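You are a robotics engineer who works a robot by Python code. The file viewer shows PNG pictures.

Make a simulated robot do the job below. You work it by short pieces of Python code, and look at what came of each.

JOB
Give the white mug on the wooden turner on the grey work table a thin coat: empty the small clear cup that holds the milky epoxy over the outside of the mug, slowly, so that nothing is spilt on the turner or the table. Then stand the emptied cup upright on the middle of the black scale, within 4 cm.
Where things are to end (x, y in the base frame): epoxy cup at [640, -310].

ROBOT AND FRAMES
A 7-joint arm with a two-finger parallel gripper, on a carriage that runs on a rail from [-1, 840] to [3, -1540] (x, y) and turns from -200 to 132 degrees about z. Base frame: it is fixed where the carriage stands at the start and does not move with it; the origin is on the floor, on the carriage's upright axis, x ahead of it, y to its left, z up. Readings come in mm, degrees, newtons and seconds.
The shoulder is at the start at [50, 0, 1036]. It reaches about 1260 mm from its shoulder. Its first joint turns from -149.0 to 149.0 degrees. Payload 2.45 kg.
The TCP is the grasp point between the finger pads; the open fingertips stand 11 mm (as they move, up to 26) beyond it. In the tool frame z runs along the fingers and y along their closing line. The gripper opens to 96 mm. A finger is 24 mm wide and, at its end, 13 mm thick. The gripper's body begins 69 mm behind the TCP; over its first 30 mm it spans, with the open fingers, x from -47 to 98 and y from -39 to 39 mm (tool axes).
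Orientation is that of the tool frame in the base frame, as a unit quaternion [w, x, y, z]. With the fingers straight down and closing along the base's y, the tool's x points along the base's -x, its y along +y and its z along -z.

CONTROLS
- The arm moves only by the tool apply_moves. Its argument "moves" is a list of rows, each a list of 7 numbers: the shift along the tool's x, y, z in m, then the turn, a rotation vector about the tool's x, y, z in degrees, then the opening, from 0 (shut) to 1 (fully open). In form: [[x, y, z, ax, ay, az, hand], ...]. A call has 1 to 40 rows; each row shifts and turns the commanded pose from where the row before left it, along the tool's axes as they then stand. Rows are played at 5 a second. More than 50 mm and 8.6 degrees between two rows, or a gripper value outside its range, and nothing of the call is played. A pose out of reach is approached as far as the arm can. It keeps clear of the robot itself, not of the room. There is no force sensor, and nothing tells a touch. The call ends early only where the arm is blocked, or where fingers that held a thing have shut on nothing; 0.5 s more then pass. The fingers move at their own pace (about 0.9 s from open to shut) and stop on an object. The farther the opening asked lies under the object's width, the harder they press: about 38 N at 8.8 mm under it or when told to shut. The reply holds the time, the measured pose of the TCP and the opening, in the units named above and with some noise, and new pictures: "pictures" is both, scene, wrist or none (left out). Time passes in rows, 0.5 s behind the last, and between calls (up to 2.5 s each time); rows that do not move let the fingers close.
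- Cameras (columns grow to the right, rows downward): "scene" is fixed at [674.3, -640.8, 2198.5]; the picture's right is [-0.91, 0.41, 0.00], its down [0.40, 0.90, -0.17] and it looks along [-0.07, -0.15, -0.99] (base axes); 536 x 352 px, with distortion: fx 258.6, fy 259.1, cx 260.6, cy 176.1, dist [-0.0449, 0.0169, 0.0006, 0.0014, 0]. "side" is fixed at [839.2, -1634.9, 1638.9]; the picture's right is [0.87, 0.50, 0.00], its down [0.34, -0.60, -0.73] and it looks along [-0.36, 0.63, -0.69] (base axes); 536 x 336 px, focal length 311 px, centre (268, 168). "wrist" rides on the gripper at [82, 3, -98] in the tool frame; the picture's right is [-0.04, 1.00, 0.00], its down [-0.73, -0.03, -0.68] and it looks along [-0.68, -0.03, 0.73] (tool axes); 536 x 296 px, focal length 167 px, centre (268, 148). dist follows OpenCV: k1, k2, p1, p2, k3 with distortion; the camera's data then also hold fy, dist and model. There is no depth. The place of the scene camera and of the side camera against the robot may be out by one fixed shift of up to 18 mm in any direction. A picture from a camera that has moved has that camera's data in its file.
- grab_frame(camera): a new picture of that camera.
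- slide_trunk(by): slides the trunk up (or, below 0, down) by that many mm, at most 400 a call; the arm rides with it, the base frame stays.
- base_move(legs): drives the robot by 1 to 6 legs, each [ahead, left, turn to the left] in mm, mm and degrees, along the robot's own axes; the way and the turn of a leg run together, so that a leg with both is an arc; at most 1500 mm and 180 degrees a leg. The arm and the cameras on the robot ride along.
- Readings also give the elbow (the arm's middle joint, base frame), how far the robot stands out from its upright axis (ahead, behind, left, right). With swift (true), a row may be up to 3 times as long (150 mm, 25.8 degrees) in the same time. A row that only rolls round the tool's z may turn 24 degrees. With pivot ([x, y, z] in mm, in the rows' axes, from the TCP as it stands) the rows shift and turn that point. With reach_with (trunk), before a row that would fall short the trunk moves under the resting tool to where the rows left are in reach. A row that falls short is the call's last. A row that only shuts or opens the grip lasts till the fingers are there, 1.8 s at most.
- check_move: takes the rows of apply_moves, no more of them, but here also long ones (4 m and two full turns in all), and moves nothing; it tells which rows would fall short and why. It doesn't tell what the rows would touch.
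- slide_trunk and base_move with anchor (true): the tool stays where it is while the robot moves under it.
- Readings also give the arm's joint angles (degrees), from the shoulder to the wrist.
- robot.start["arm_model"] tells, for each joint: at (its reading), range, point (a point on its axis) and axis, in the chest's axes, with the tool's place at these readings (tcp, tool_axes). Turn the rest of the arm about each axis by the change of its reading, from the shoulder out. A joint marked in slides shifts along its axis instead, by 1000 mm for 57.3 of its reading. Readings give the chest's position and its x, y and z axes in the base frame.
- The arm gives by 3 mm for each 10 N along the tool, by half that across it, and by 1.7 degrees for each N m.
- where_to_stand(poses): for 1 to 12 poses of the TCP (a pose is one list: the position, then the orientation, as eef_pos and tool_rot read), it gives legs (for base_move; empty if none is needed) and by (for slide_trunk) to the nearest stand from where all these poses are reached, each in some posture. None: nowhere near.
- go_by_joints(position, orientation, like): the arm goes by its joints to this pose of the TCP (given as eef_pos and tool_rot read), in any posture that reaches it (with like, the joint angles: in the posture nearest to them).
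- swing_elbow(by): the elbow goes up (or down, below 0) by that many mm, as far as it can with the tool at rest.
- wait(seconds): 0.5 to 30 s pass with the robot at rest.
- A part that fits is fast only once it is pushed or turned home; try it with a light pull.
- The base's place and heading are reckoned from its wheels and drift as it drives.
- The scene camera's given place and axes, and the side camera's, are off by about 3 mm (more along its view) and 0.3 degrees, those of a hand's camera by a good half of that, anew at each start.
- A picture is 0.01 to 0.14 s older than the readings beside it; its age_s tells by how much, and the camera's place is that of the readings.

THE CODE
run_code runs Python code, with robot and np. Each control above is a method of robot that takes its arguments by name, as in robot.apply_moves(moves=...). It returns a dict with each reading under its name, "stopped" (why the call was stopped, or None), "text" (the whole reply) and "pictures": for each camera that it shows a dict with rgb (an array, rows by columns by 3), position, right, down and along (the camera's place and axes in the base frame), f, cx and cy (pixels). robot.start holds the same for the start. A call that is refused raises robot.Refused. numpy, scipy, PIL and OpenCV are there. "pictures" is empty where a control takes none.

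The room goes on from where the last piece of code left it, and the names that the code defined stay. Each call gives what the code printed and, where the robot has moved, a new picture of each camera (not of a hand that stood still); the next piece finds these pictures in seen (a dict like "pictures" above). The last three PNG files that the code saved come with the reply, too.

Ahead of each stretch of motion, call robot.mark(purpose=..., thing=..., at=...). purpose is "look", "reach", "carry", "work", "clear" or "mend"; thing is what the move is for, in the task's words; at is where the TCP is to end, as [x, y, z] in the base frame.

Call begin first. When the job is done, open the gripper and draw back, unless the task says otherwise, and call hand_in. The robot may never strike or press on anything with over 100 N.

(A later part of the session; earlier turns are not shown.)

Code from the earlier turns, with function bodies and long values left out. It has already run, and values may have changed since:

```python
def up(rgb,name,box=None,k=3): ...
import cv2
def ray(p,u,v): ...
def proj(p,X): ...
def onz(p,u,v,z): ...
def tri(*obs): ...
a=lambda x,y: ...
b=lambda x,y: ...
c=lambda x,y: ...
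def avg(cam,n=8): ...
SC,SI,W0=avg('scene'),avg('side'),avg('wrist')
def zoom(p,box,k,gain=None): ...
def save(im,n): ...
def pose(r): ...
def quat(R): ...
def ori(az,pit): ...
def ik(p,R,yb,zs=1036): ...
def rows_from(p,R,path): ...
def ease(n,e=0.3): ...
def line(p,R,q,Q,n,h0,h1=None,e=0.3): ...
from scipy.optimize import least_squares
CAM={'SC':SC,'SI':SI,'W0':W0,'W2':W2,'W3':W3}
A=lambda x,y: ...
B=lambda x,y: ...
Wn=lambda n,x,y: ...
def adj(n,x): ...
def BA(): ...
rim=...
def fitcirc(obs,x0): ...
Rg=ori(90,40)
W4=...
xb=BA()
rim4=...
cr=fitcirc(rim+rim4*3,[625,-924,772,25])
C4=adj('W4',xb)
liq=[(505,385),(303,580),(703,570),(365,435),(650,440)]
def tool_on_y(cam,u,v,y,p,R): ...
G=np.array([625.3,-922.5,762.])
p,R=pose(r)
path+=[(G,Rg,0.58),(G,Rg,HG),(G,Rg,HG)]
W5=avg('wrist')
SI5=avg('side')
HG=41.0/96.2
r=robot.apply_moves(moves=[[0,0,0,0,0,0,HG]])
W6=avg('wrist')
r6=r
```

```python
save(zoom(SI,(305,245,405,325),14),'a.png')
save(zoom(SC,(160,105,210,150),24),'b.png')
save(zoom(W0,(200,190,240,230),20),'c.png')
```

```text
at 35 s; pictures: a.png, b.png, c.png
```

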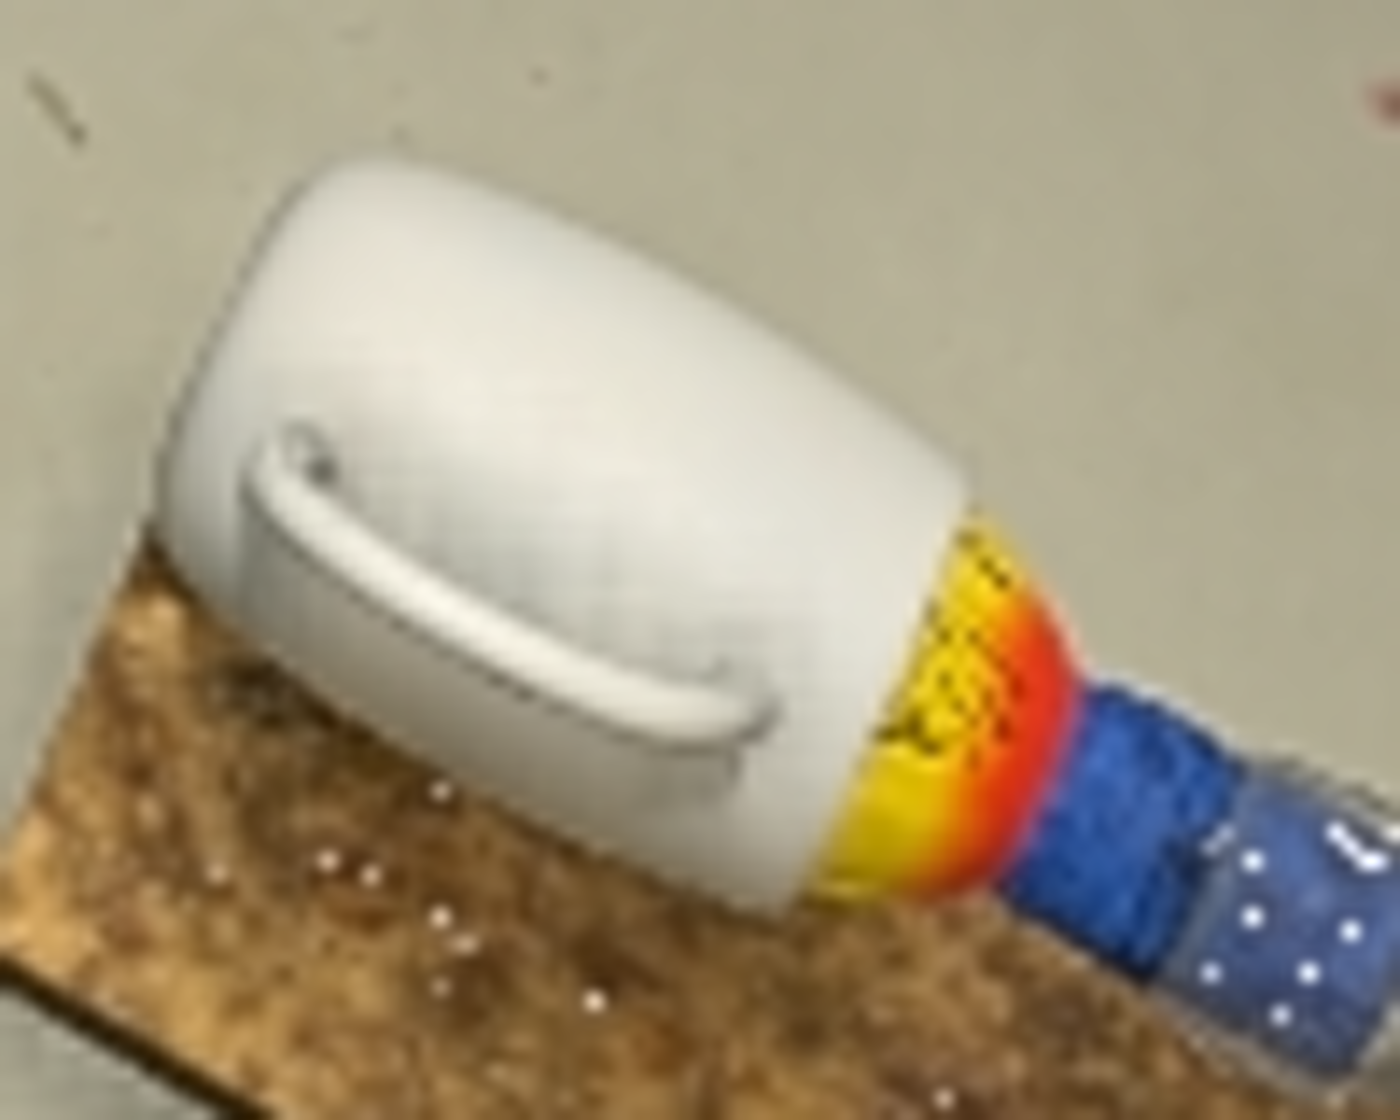

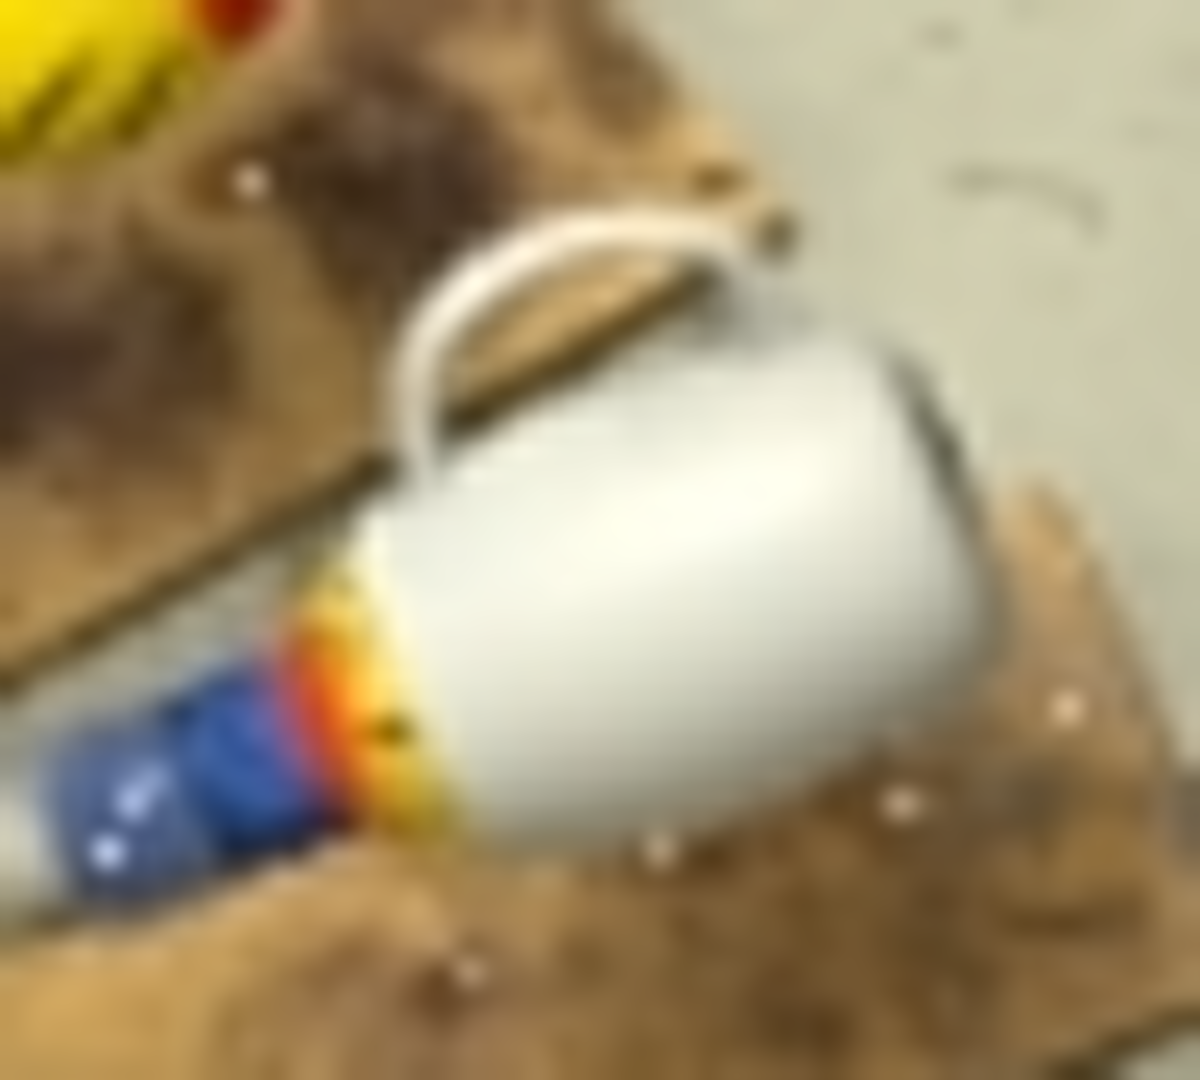

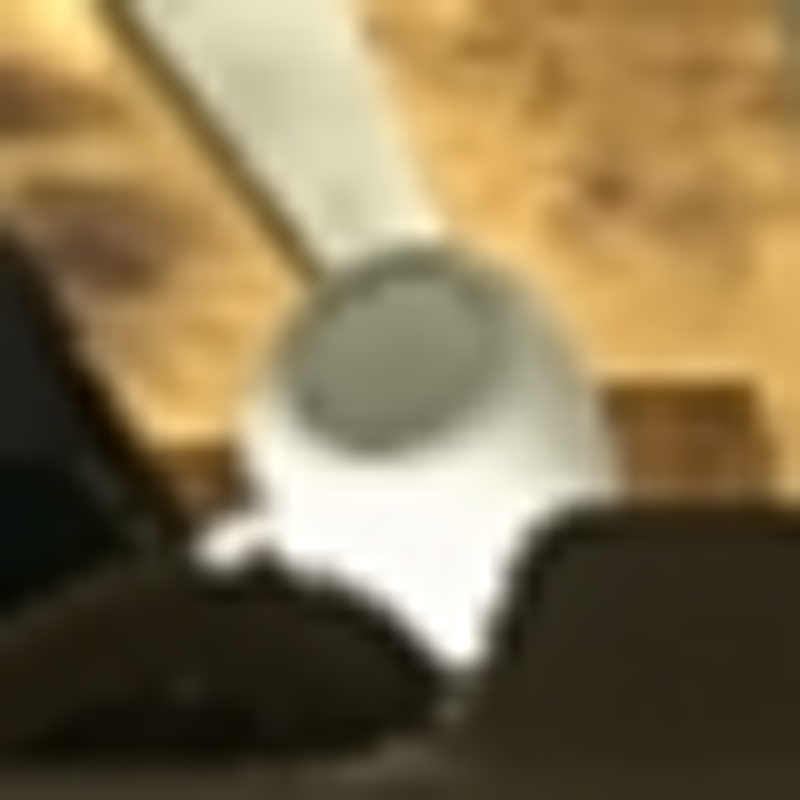

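```python
C={n:adj(n,xb) for n in CAM}
si=lambda x,y:('SI',305+x/14,245+y/14); sc=lambda x,y:('SC',160+x/24,105+y/24)
sil=[si(*q) for q in [(480,178),(600,230),(720,298),(850,388),(960,476),(240,638),(340,712),(470,788),(620,860),(765,915)]]
sil+=[sc(*q) for q in [(370,505),(490,425),(600,370),(490,858),(600,845),(740,805),(860,745),(940,700)]]
def mug_res(x,C,sil,ret=False):
    o0=np.array([820,x[0],x[1]]); ax=np.array([1,x[2],x[3]]); ax/=np.linalg.norm(ax); out=[];T=[]
    for n,u,v in sil:
        o,d=ray(C[n],u,v); t=np.linspace(20,1600,6000); Pp=o+t[:,None]*d-o0; s_=Pp@ax; rr=np.linalg.norm(Pp-s_[:,None]*ax,axis=1)
        g=rr-(x[4]+x[5]*s_/50+x[6]*(np.clip(s_,-80,80)/50)**2); i=g.argmin(); out.append(g[i]);T.append((round(s_[i]),round(rr[i],1)))
    out.append(x[3]/0.01)
    return T if ret else out
S=least_squares(mug_res,[-1220,905,0,0,46,0,-3],args=(C,sil),diff_step=1e-4,x_scale=[1,1,.01,.01,1,1,1]); mg=S.x
print(mg.round(3),S.fun.round(1),mug_res(mg,C,sil,True))
T=lambda *o:tri(*[(C[n],u,v) for n,u,v in o])
print('bottom',T(si(232,300),sc(935,460),('W0',200+390/20,190+355/20)))
print('mouth',T(si(875,698),sc(410,688)))
print('blue start',T(si(1045,780),sc(305,742)))
print('shaft',T(('SC',105+300/7,70+530/7),B(1025,1215)))
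print('handle mid',T(si(480,628),sc(540,255)),'root',T(si(745,695),sc(425,480)))
p,R=pose(r6)
rim6=[('W6',168+x/7,80+y/7) for x,y in [(700,184),(600,208),(520,290),(500,505),(580,600),(700,637),(820,598),(900,500),(890,290),(810,212)]]
L=np.array([onz(C['W6'],u,v,770.2) for n,u,v in rim6]); S=least_squares(lambda x:np.linalg.norm(L[:,:2]-x[:2],axis=1)-x[2],[625,-922,24]); print(S.x,S.fun.round(1),L[0],L[5])
```

```text
[-1218.212   900.437    -0.035    -0.014    47.885    -0.423    -5.806] [ 1.5  0.7 -0.3 -1.  -1.   0.  -0.2 -0.6 -0.2  0.9 -0.6 -0.1  0.7  0.6
  1.1  0.6 -1.1 -1.  -1.4] [(-36, np.float64(46.7)), (-14, np.float64(48.3)), (9, np.float64(47.3)), (35, np.float64(43.8)), (56, np.float64(39.1)), (-40, np.float64(44.5)), (-20, np.float64(47.0)), (5, np.float64(47.2)), (31, np.float64(45.2)), (55, np.float64(41.2)), (54, np.float64(40.0)), (23, np.float64(46.3)), (-3, np.float64(48.6)), (62, np.float64(39.0)), (39, np.float64(45.2)), (7, np.float64(48.3)), (-22, np.float64(45.8)), (-42, np.float64(43.1))]
bottom (array([  755.1, -1215.8,   906.3]), [4.1, 4.3, 4.2])
mouth (array([  880.3, -1221.2,   900.5]), [2.5, 2.5])
blue start (array([  907.7, -1220. ,   898.7]), [0.8, 0.8])
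shaft (array([ 1044.8, -1223.8,   899.6]), [1.7, 1.7])
handle mid (array([  815.6, -1273.7,   956.9]), [1.3, 1.3]) root (array([  857.8, -1249.2,   931.9]), [0.3, 0.3])
[ 625.00452235 -920.72785397   23.20785883] [ 0.4  0.3 -0.7 -0.2  0.2  0.5  0.  -0.6 -0.2  0.2] [ 625.4399448  -897.15268786  770.2       ] [ 624.53831636 -944.47721557  770.2       ]
at 35 s; pictures: none, as the robot has not moved
```

```python
p,R=pose(r6)
LIP=R.inv().apply(np.array([625.3,-896.8,770.2])-p); BOT=R.inv().apply(np.array([625.1,-920.8,732.])-p); print('lip',LIP,'bottom',BOT)
# retained volume against tilt
g=np.mgrid[-24:24:.4,-24:24:.4,1:38.2:.4].reshape(3,-1).T; g=g[np.hypot(g[:,0],g[:,1])<14.1+8.7*g[:,2]/38.2]
def keep(t): t=np.radians(t); return ((g[:,2]-38.2)*np.cos(t)-(g[:,1]-22.8)*np.sin(t)<0).sum()*.064/1000
print('V0',(g[:,2]<12.5).sum()*.064/1000,[(t,round(keep(t),2)) for t in range(30,85,5)])
ymug=lambda x:-1218.2-0.028*(x-820)
def at_lip(x,z,t,dy=0):
    Q=ori(88.5,40+t); return np.array([x,ymug(x)+dy,z])-Q.apply(LIP),Q
# clearance model
from scipy.spatial import cKDTree
xs,ph=np.meshgrid(np.arange(755,881,3.),np.radians(np.arange(0,360,4))); rr=47.9-5.8*((xs-818)/50)**2
MUG=np.stack([xs,ymug(xs)+rr*np.sin(ph),901+rr*np.cos(ph)],-1).reshape(-1,3)
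u=np.linspace(0,np.pi,40); hr=45+40*np.sin(u); MUG=np.vstack([MUG]+[np.stack([816+42*np.cos(u),-1218-hr*.707+d,901+hr*.707+d],1) for d in(-4,4)])
tree=cKDTree(MUG)
box=lambda a,b,c:np.mgrid[a[0]:a[1]:9j,b[0]:b[1]:9j,c[0]:c[1]:9j].reshape(3,-1).T
an=np.radians(np.arange(0,360,15)); cup=np.vstack([np.stack([625.1+q*np.cos(an),-920.8+q*np.sin(an),0*an+z],1) for q,z in((15,732),(19.5,751),(24,770))])
HAND=np.vstack([box((-12,12),(-50,50),(-69,24)),box((-47,98),(-45,45),(-125,-69)),box((-60,60),(-60,60),(-280,-125)),R.inv().apply(cup-p)])
clear=lambda q,Q:round(tree.query(Q.apply(HAND)+q)[0].min(),1)
for t,z in((30,1000),(50,985),(60,980),(75,977),(100,975),(120,975),(135,975)): print(t,z,[clear(*at_lip(x,z,t)) for x in(785,818,851)],ik(*at_lip(851,z,t),-1111))
E,QE=at_lip(790,1000,30)
P1=p+[0,0,190];P2=np.array([700,-1090,1040.])
path=[]
for t in ease(26,.35):
    t=min(t,1); k=np.clip((t-.55)/.45,0,1); k=k*k*(3-2*k)
    path.append(((1-t)**3*p+3*t*(1-t)**2*P1+3*t*t*(1-t)*P2+t**3*E,ori(90-1.5*t,40+30*k),HG))
cl=[clear(q,Q) for q,Q,h in path];print(min(cl))
rows=rows_from(p,R,path); print(np.abs(rows).max(0))
ck=robot.check_move(moves=rows)['text'];print(ck)
if 'every row' in ck and min(cl)>15 and keep(30)>16:
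    robot.mark(purpose="carry",thing="epoxy cup",at=E.tolist())
    r=robot.apply_moves(moves=rows); print(r['text'],E)
    W7=avg('wrist');SI7=avg('side');SC7=avg('scene'); r7=r; CAM['W7']=W7
    save(zoom(W7,(118,20,418,230),5),'a.png'); save(zoom(SI7,(270,190,420,330),8),'b.png')
```

```text
lip [24.28766774  0.15390088 13.44974015] bottom [-20.40965709  -0.29499986  19.55118596]
V0 8.89376 [(30, np.float64(23.25)), (35, np.float64(20.22)), (40, np.float64(17.1)), (45, np.float64(14.0)), (50, np.float64(10.44)), (55, np.float64(7.48)), (60, np.float64(4.95)), (65, np.float64(2.88)), (70, np.float64(1.28)), (75, np.float64(0.21)), (80, np.float64(0.0))]
30 1000 [np.float64(21.2), np.float64(20.5), np.float64(20.9)] [  14.7  101.8  842.9   20.2 -105.6   81.6]
50 985 [np.float64(17.1), np.float64(17.1), np.float64(15.9)] [   9.4  102.4  830.6    0.  -102.4   82.1]
60 980 [np.float64(16.3), np.float64(17.1), np.float64(15.3)] [   6.6  102.2  825.3  -10.2 -101.2   82.9]
75 977 [np.float64(20.9), np.float64(19.9), np.float64(20.2)] [  2.3 101.2 819.2 -25.4 -99.8  84.4]
100 975 [np.float64(28.4), np.float64(26.1), np.float64(28.4)] [ -3.7  97.4 813.6 -50.5 -98.8  87.6]
120 975 [np.float64(28.4), np.float64(26.2), np.float64(28.3)] [ -7.1  92.9 813.4 -70.2 -99.   90.2]
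135 975 [np.float64(28.4), np.float64(26.2), np.float64(28.2)] [ -8.4  88.8 815.7 -84.7 -99.7  92.1]
20.8
[0.01775897 0.01385871 0.02628449 0.06798769 5.48638137 0.33093134
 0.42619543]
every row is in reach
clock: 41.0
eef_pos: [788.4, -1244.7, 1004.9]
tool_rot: [-0.12, 0.705, 0.688, 0.123]
grip_width: 43.7
joint angles: [16.1, 102.7, 9.2, 9.3, 20.0, -106.8, 80.7]
elbow: [693.3, -1294.4, 1187.8]
joints allow a turn about the tool's z of: [90.0, -250.0]
trunk travel left (down, up): [-541.0, 169.0]
robot x, y, heading: [-0.4, -1111.9, 0.2]
stands out: [828.0, 219.0, 2161.0, 639.0]
chest position: [1.6, -1110.9, 1037.0]
chest axes: [[1.0, 0.0051, 0.0], [-0.0051, 1.0, 0.0], [0.0, 0.0, 1.0]] [  789.12830077 -1244.76959837  1004.33174997]
at 41 s; pictures: scene, wrist, side, a.png, b.png
```

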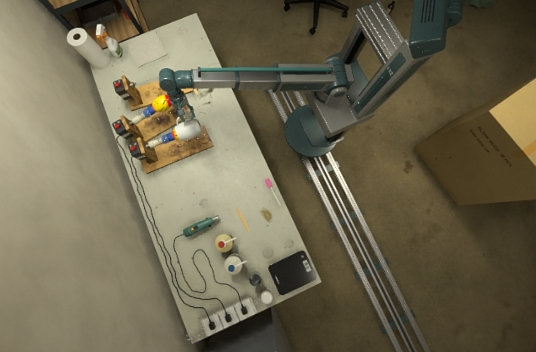

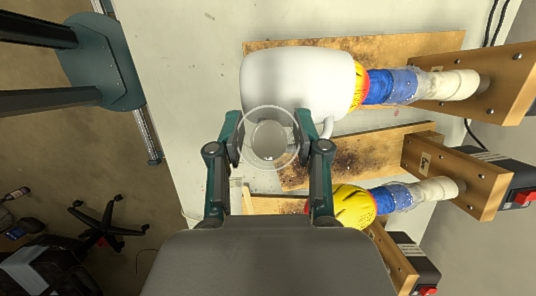

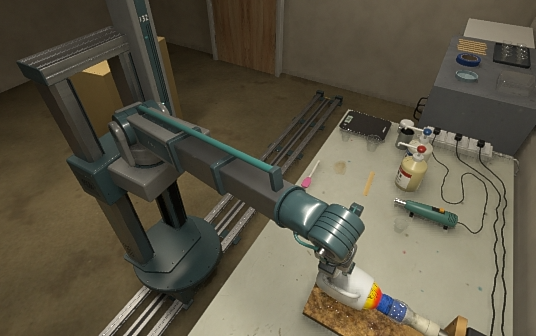

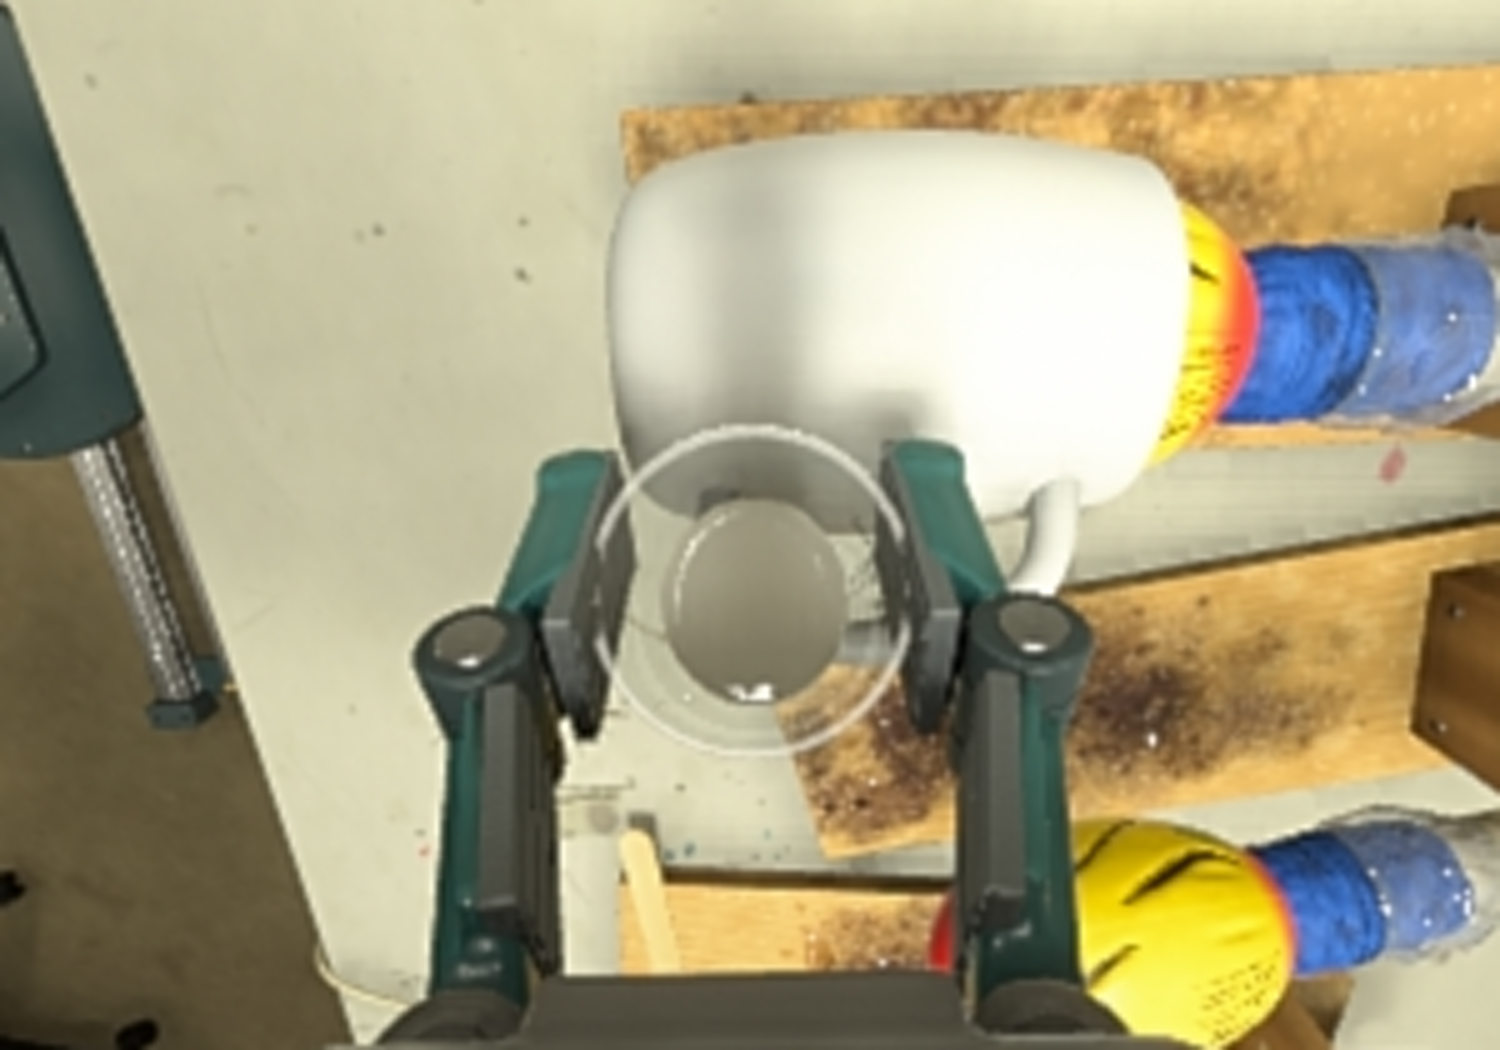

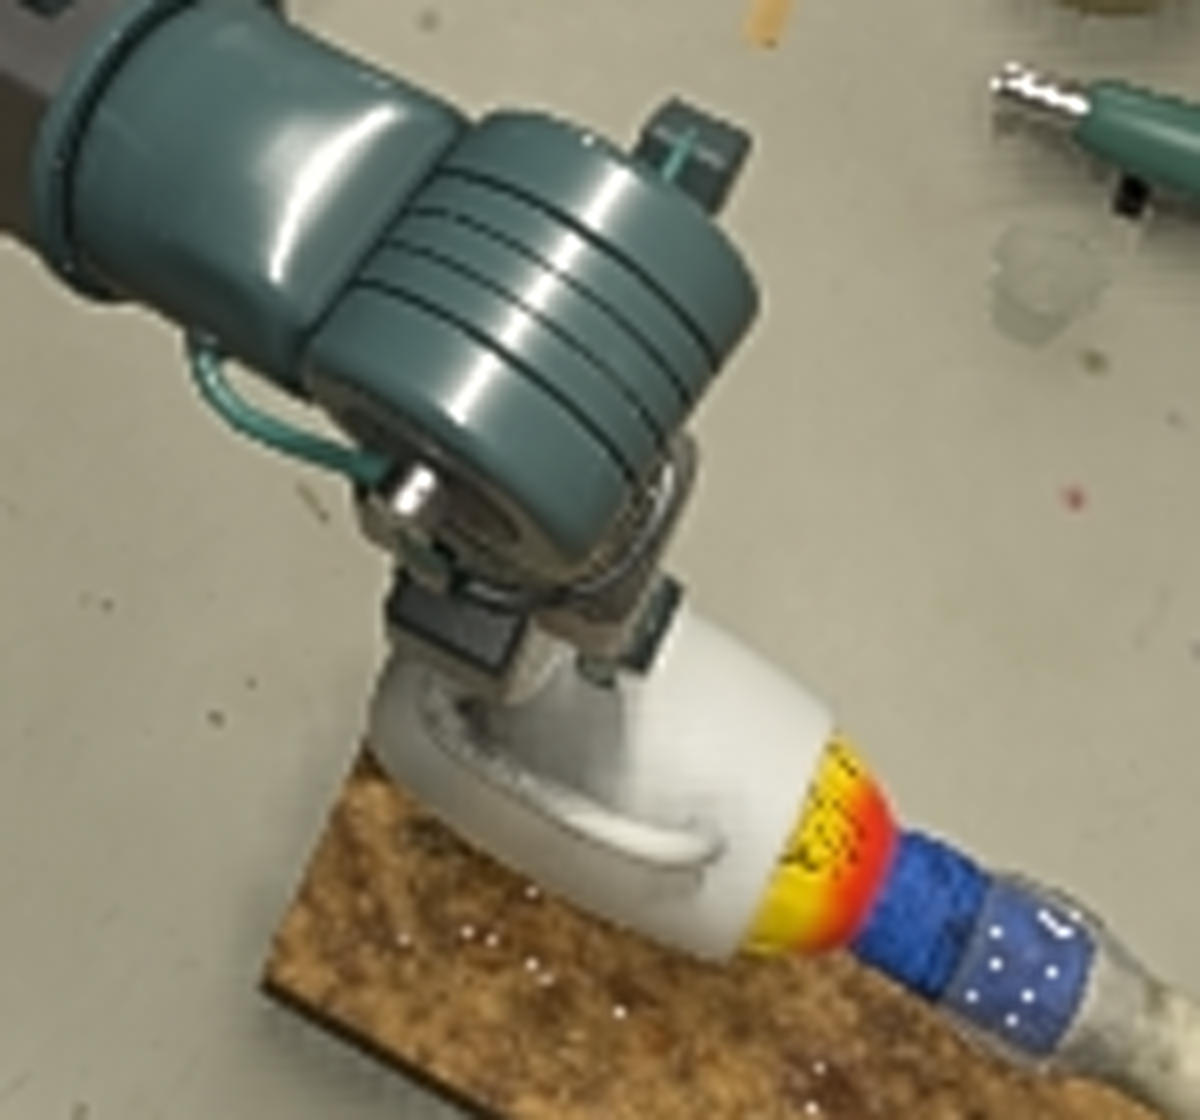

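```python
C={n:adj(n,xb) for n in CAM}
w7=lambda x,y:('W7',118+x/5,20+y/5)
sil7=[w7(*q) for q in [(700,153),(800,134),(900,129),(1000,135),(1100,149),(1140,157),(850,535),(1000,519),(1100,503)]]
print(np.round(mug_res(mg,C,sil7),1))
S=least_squares(mug_res,mg,args=(C,sil+sil7*2),diff_step=1e-4,x_scale=[1,1,.01,.01,1,1,1]); mg2=S.x
print(mg2.round(3),S.fun.round(1))
print('ends',onz(C['W7'],118+607/5,20+290/5,925),onz(C['W7'],118+1190/5,20+280/5,940))
im=zoom(W7,(118,20,418,230),5); p,R=pose(r)
for X in [[x,ymug(x),901+47.9-5.8*((x-818)/50)**2] for x in range(770,880,10)]:
    u,v=proj(C['W7'],X)[0]; cv2.circle(im,(int((u-118)*5),int((v-20)*5)),4,(255,0,0),-1)
u,v=proj(C['W7'],p+R.apply(LIP))[0]; cv2.circle(im,(int((u-118)*5),int((v-20)*5)),4,(0,0,255),-1)
save(im,'a.png')
```

```text
[ 1.9  2.   1.7  1.7  2.6  3.2 -1.9 -2.4 -0.1 -1.4]
[-1217.245   900.299    -0.03     -0.013    47.844    -0.475    -5.172] [ 0.6 -0.  -1.  -2.1 -2.6  0.3  0.5  0.3  0.6  1.3 -0.2  0.8  1.7 -1.4
 -0.3 -0.4 -2.1 -2.3  0.7  1.   0.8  0.6  1.   1.3 -1.  -1.5  0.2  0.7
  1.   0.8  0.6  1.   1.3 -1.  -1.5  0.2 -1.3]
ends [  757.5155833  -1198.82704768   925.        ] [  879.88510184 -1204.31646682   940.        ]
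at 41 s; pictures: a.png
```

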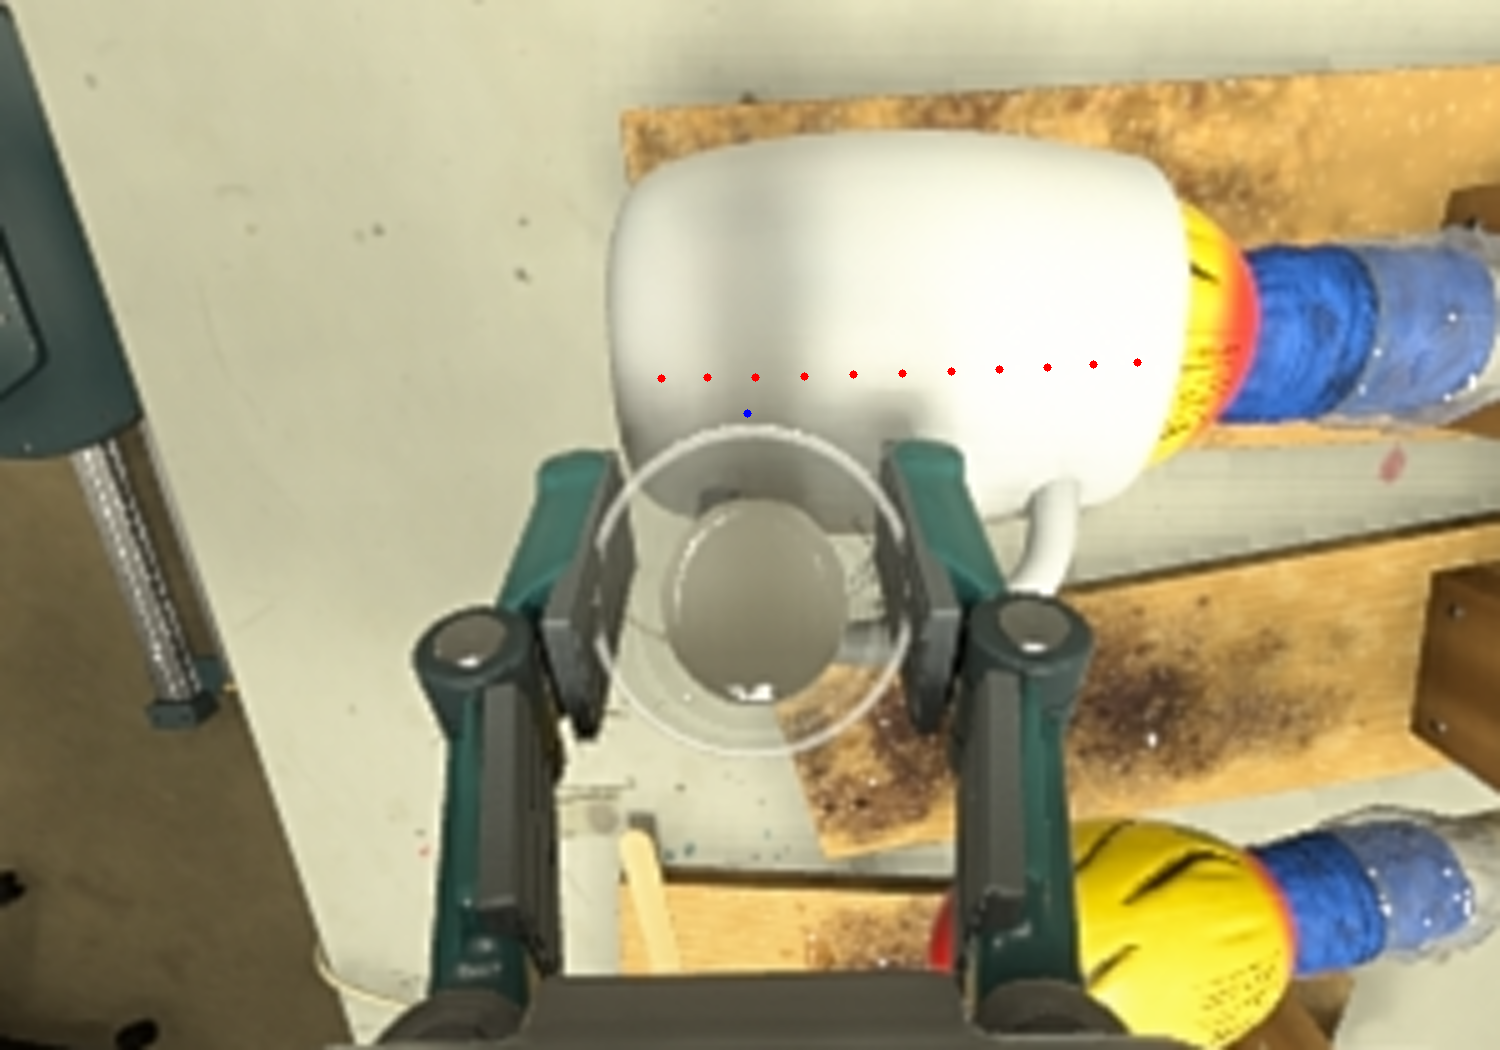

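```python
ymug=lambda x:-1217.5-0.028*(x-820)
st=np.array([790,1000,30.])
def pour(x,z,t,n,lin=True):
    global st,r
    p0,R0=at_lip(*st); e=ease(n,.15); l=np.arange(1,n+1)/n if lin else e
    path=[(*at_lip(st[0]+(x-st[0])*a_,st[1]+(z-st[1])*b_,st[2]+(t-st[2])*b_),HG) for a_,b_ in zip(e,l)]
    r=robot.apply_moves(moves=rows_from(p0,R0,path)); st=np.array([x,z,t],float)
    p,R=pose(r); M=R.as_matrix()
    print(r['clock'],r['stopped'],'lip',(p+R.apply(LIP)).round(1),'want',st,'ang err',np.degrees((R.inv()*path[-1][1]).as_rotvec()).round(1),r['grip_width'],r['joint angles'])
    return avg('wrist',4)
robot.mark(purpose="work",thing="pour the epoxy over the white mug",at=at_lip(852,981,60)[0].tolist())
Wa=pour(786,985,51,14,False)
Wb=pour(852,981,60,40)
save(zoom(Wa,(118,40,418,230),5),'a.png');save(zoom(Wb,(118,40,418,230),5),'b.png')
save(np.hstack([zoom(avg('side',4),(290,225,400,335),8),zoom(avg('scene',4),(160,105,215,160),16)]),'c.png')
```

```text
44.1 None lip [  785.  -1216.    985.4] want [786. 985.  51.] ang err [-0.1 -0.   0. ] 43.7 [10.1, 103.7, 8.8, 8.8, -1.0, -103.5, 81.4]
52.4 None lip [  850.  -1218.1   981.9] want [852. 981.  60.] ang err [ 0.1 -0.3  0.1] 43.7 [6.9, 102.4, 10.4, 10.4, -9.8, -101.5, 82.8]
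at 54 s; pictures: scene, wrist, side, a.png, b.png, c.png
```

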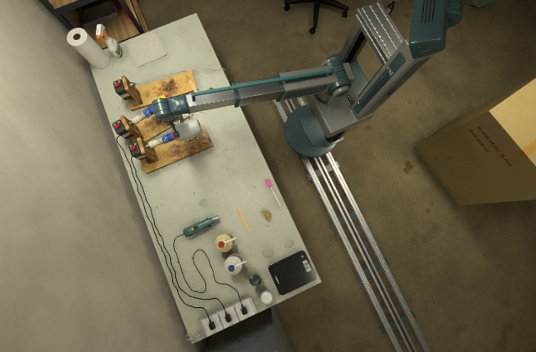

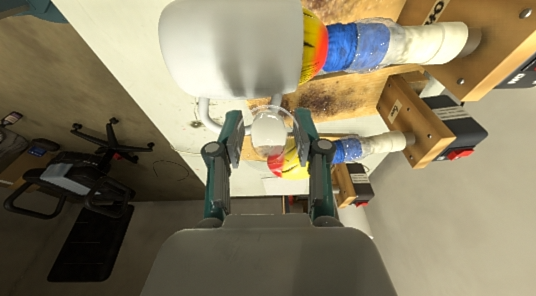

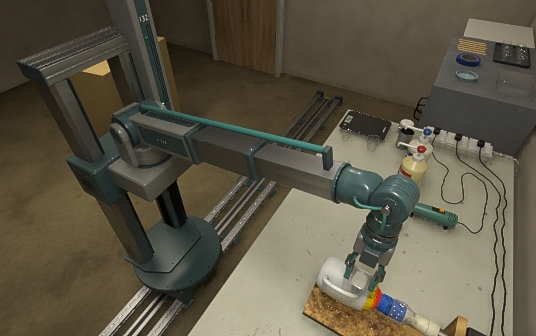

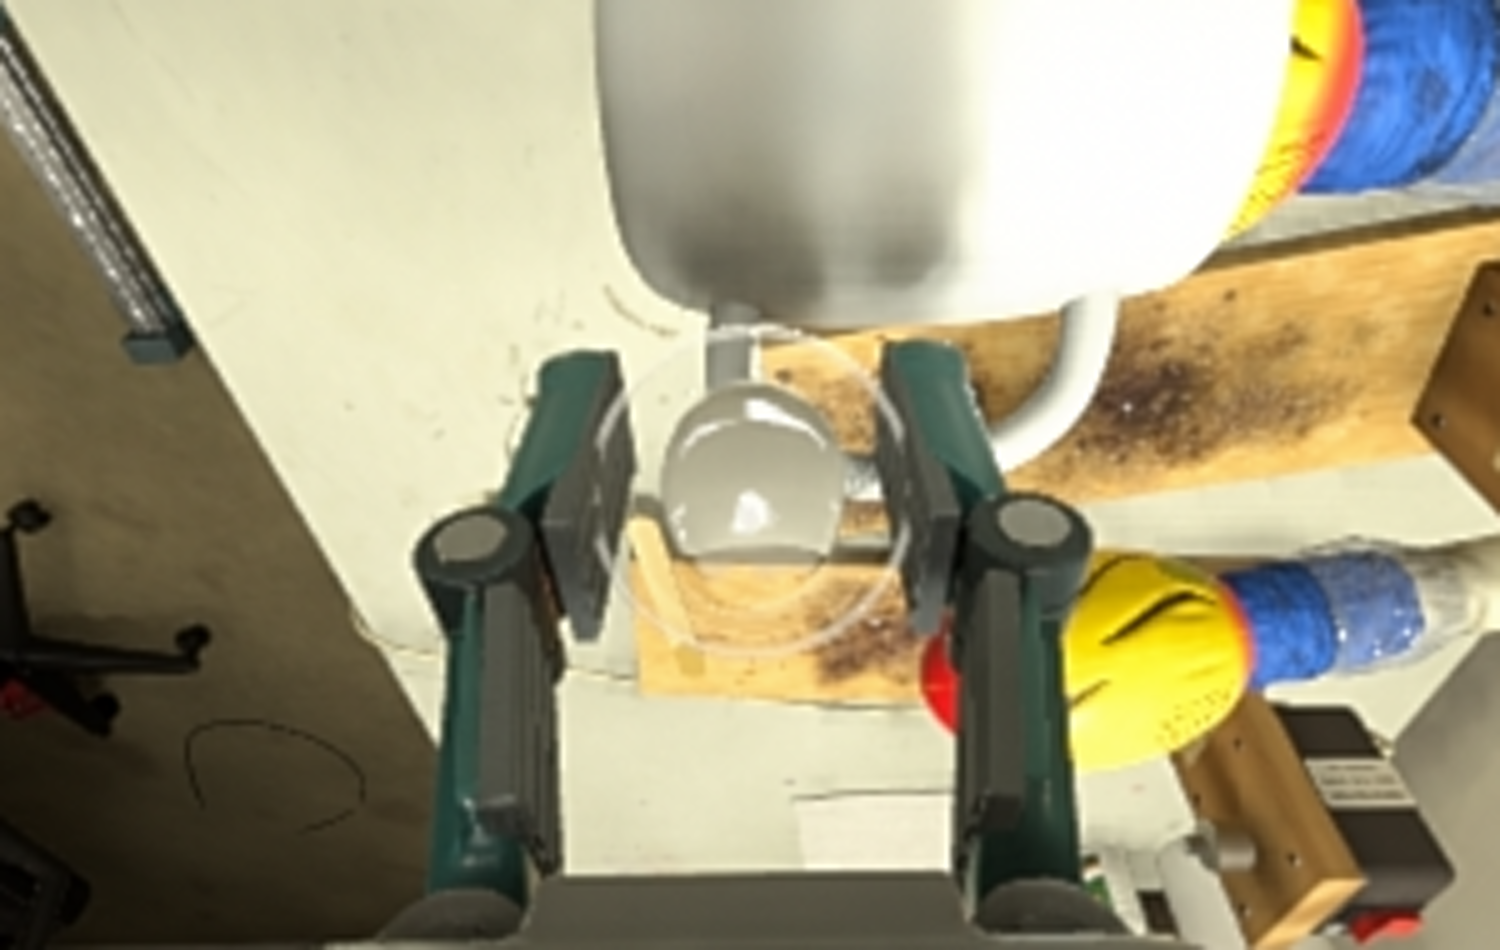

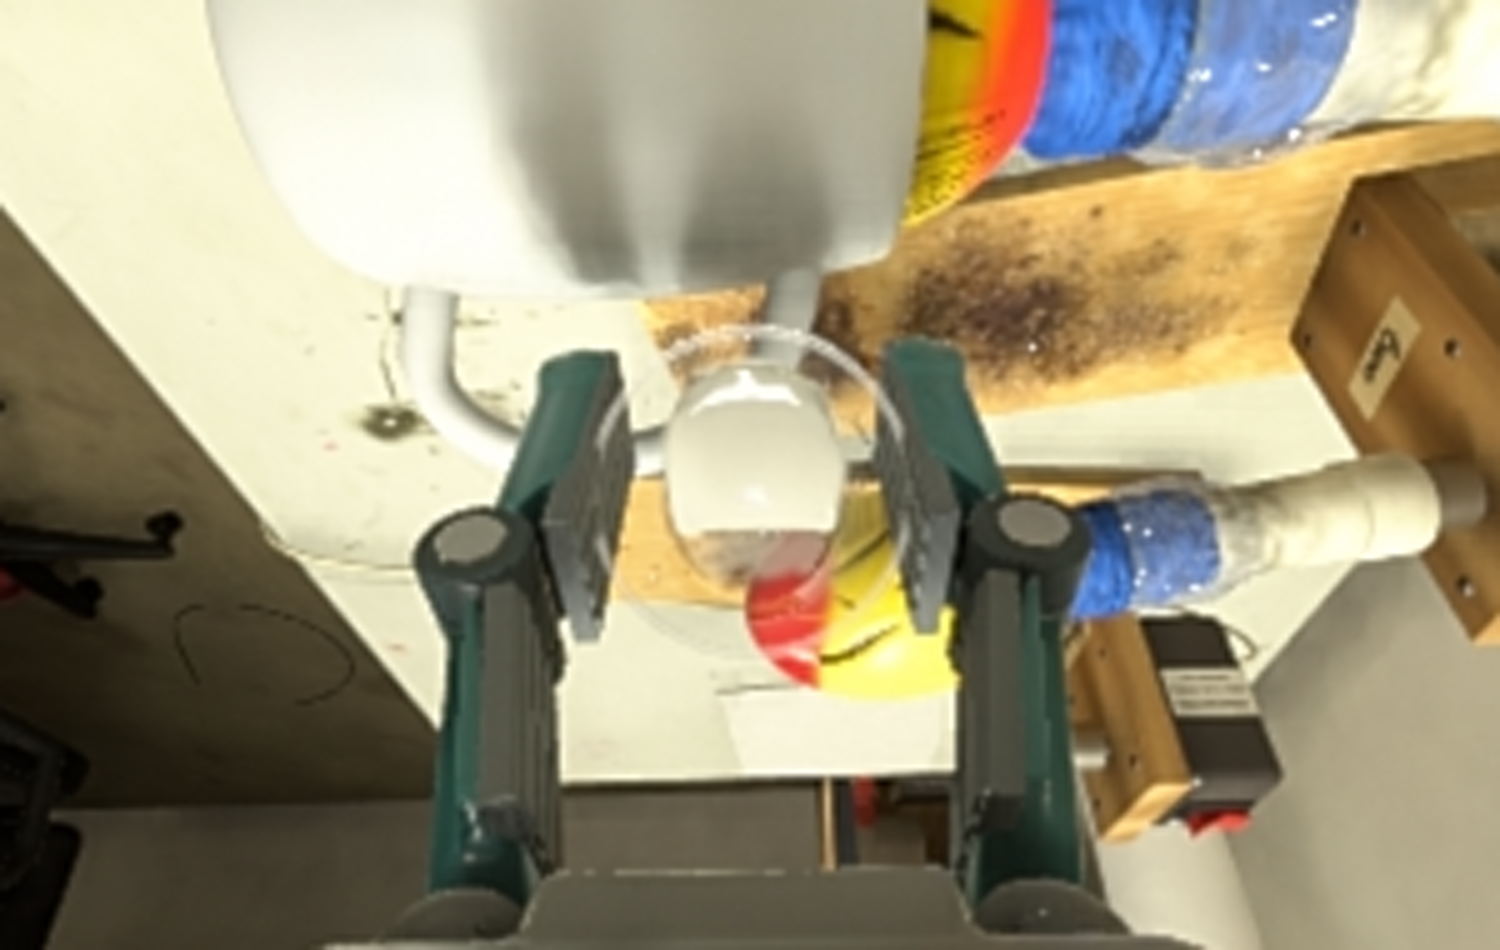

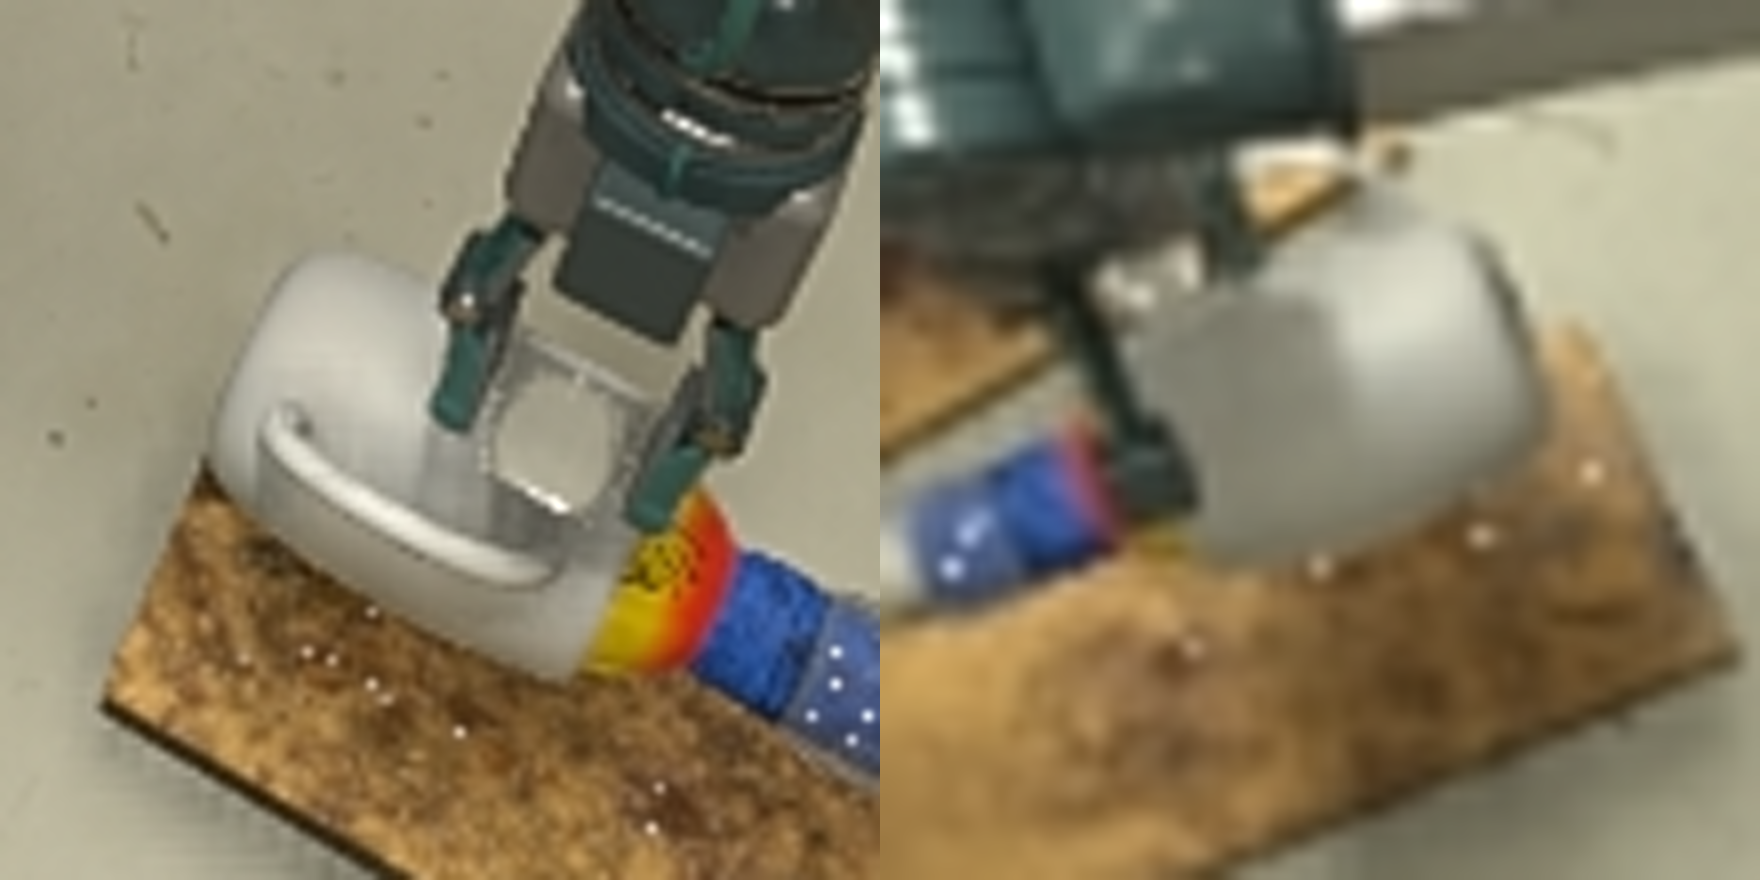

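```python
def show(W):
    save(zoom(W,(118,0,418,190),5),'a.png')
    save(np.hstack([zoom(avg('side',4),(290,225,400,335),8),zoom(avg('scene',4),(160,105,215,160),16)]),'c.png')
robot.mark(purpose="work",thing="pour the epoxy over the white mug",at=at_lip(788,978,68)[0].tolist())
Wc=pour(788,978,68,40); show(Wc)
```

```text
62.2 None lip [  786.2 -1215.1   979.3] want [788. 978.  68.] ang err [-0.2 -0.2 -0. ] 43.7 [4.7, 102.9, 8.5, 8.5, -18.2, -101.6, 83.2]
at 63 s; pictures: scene, wrist, side, a.png, c.png
```

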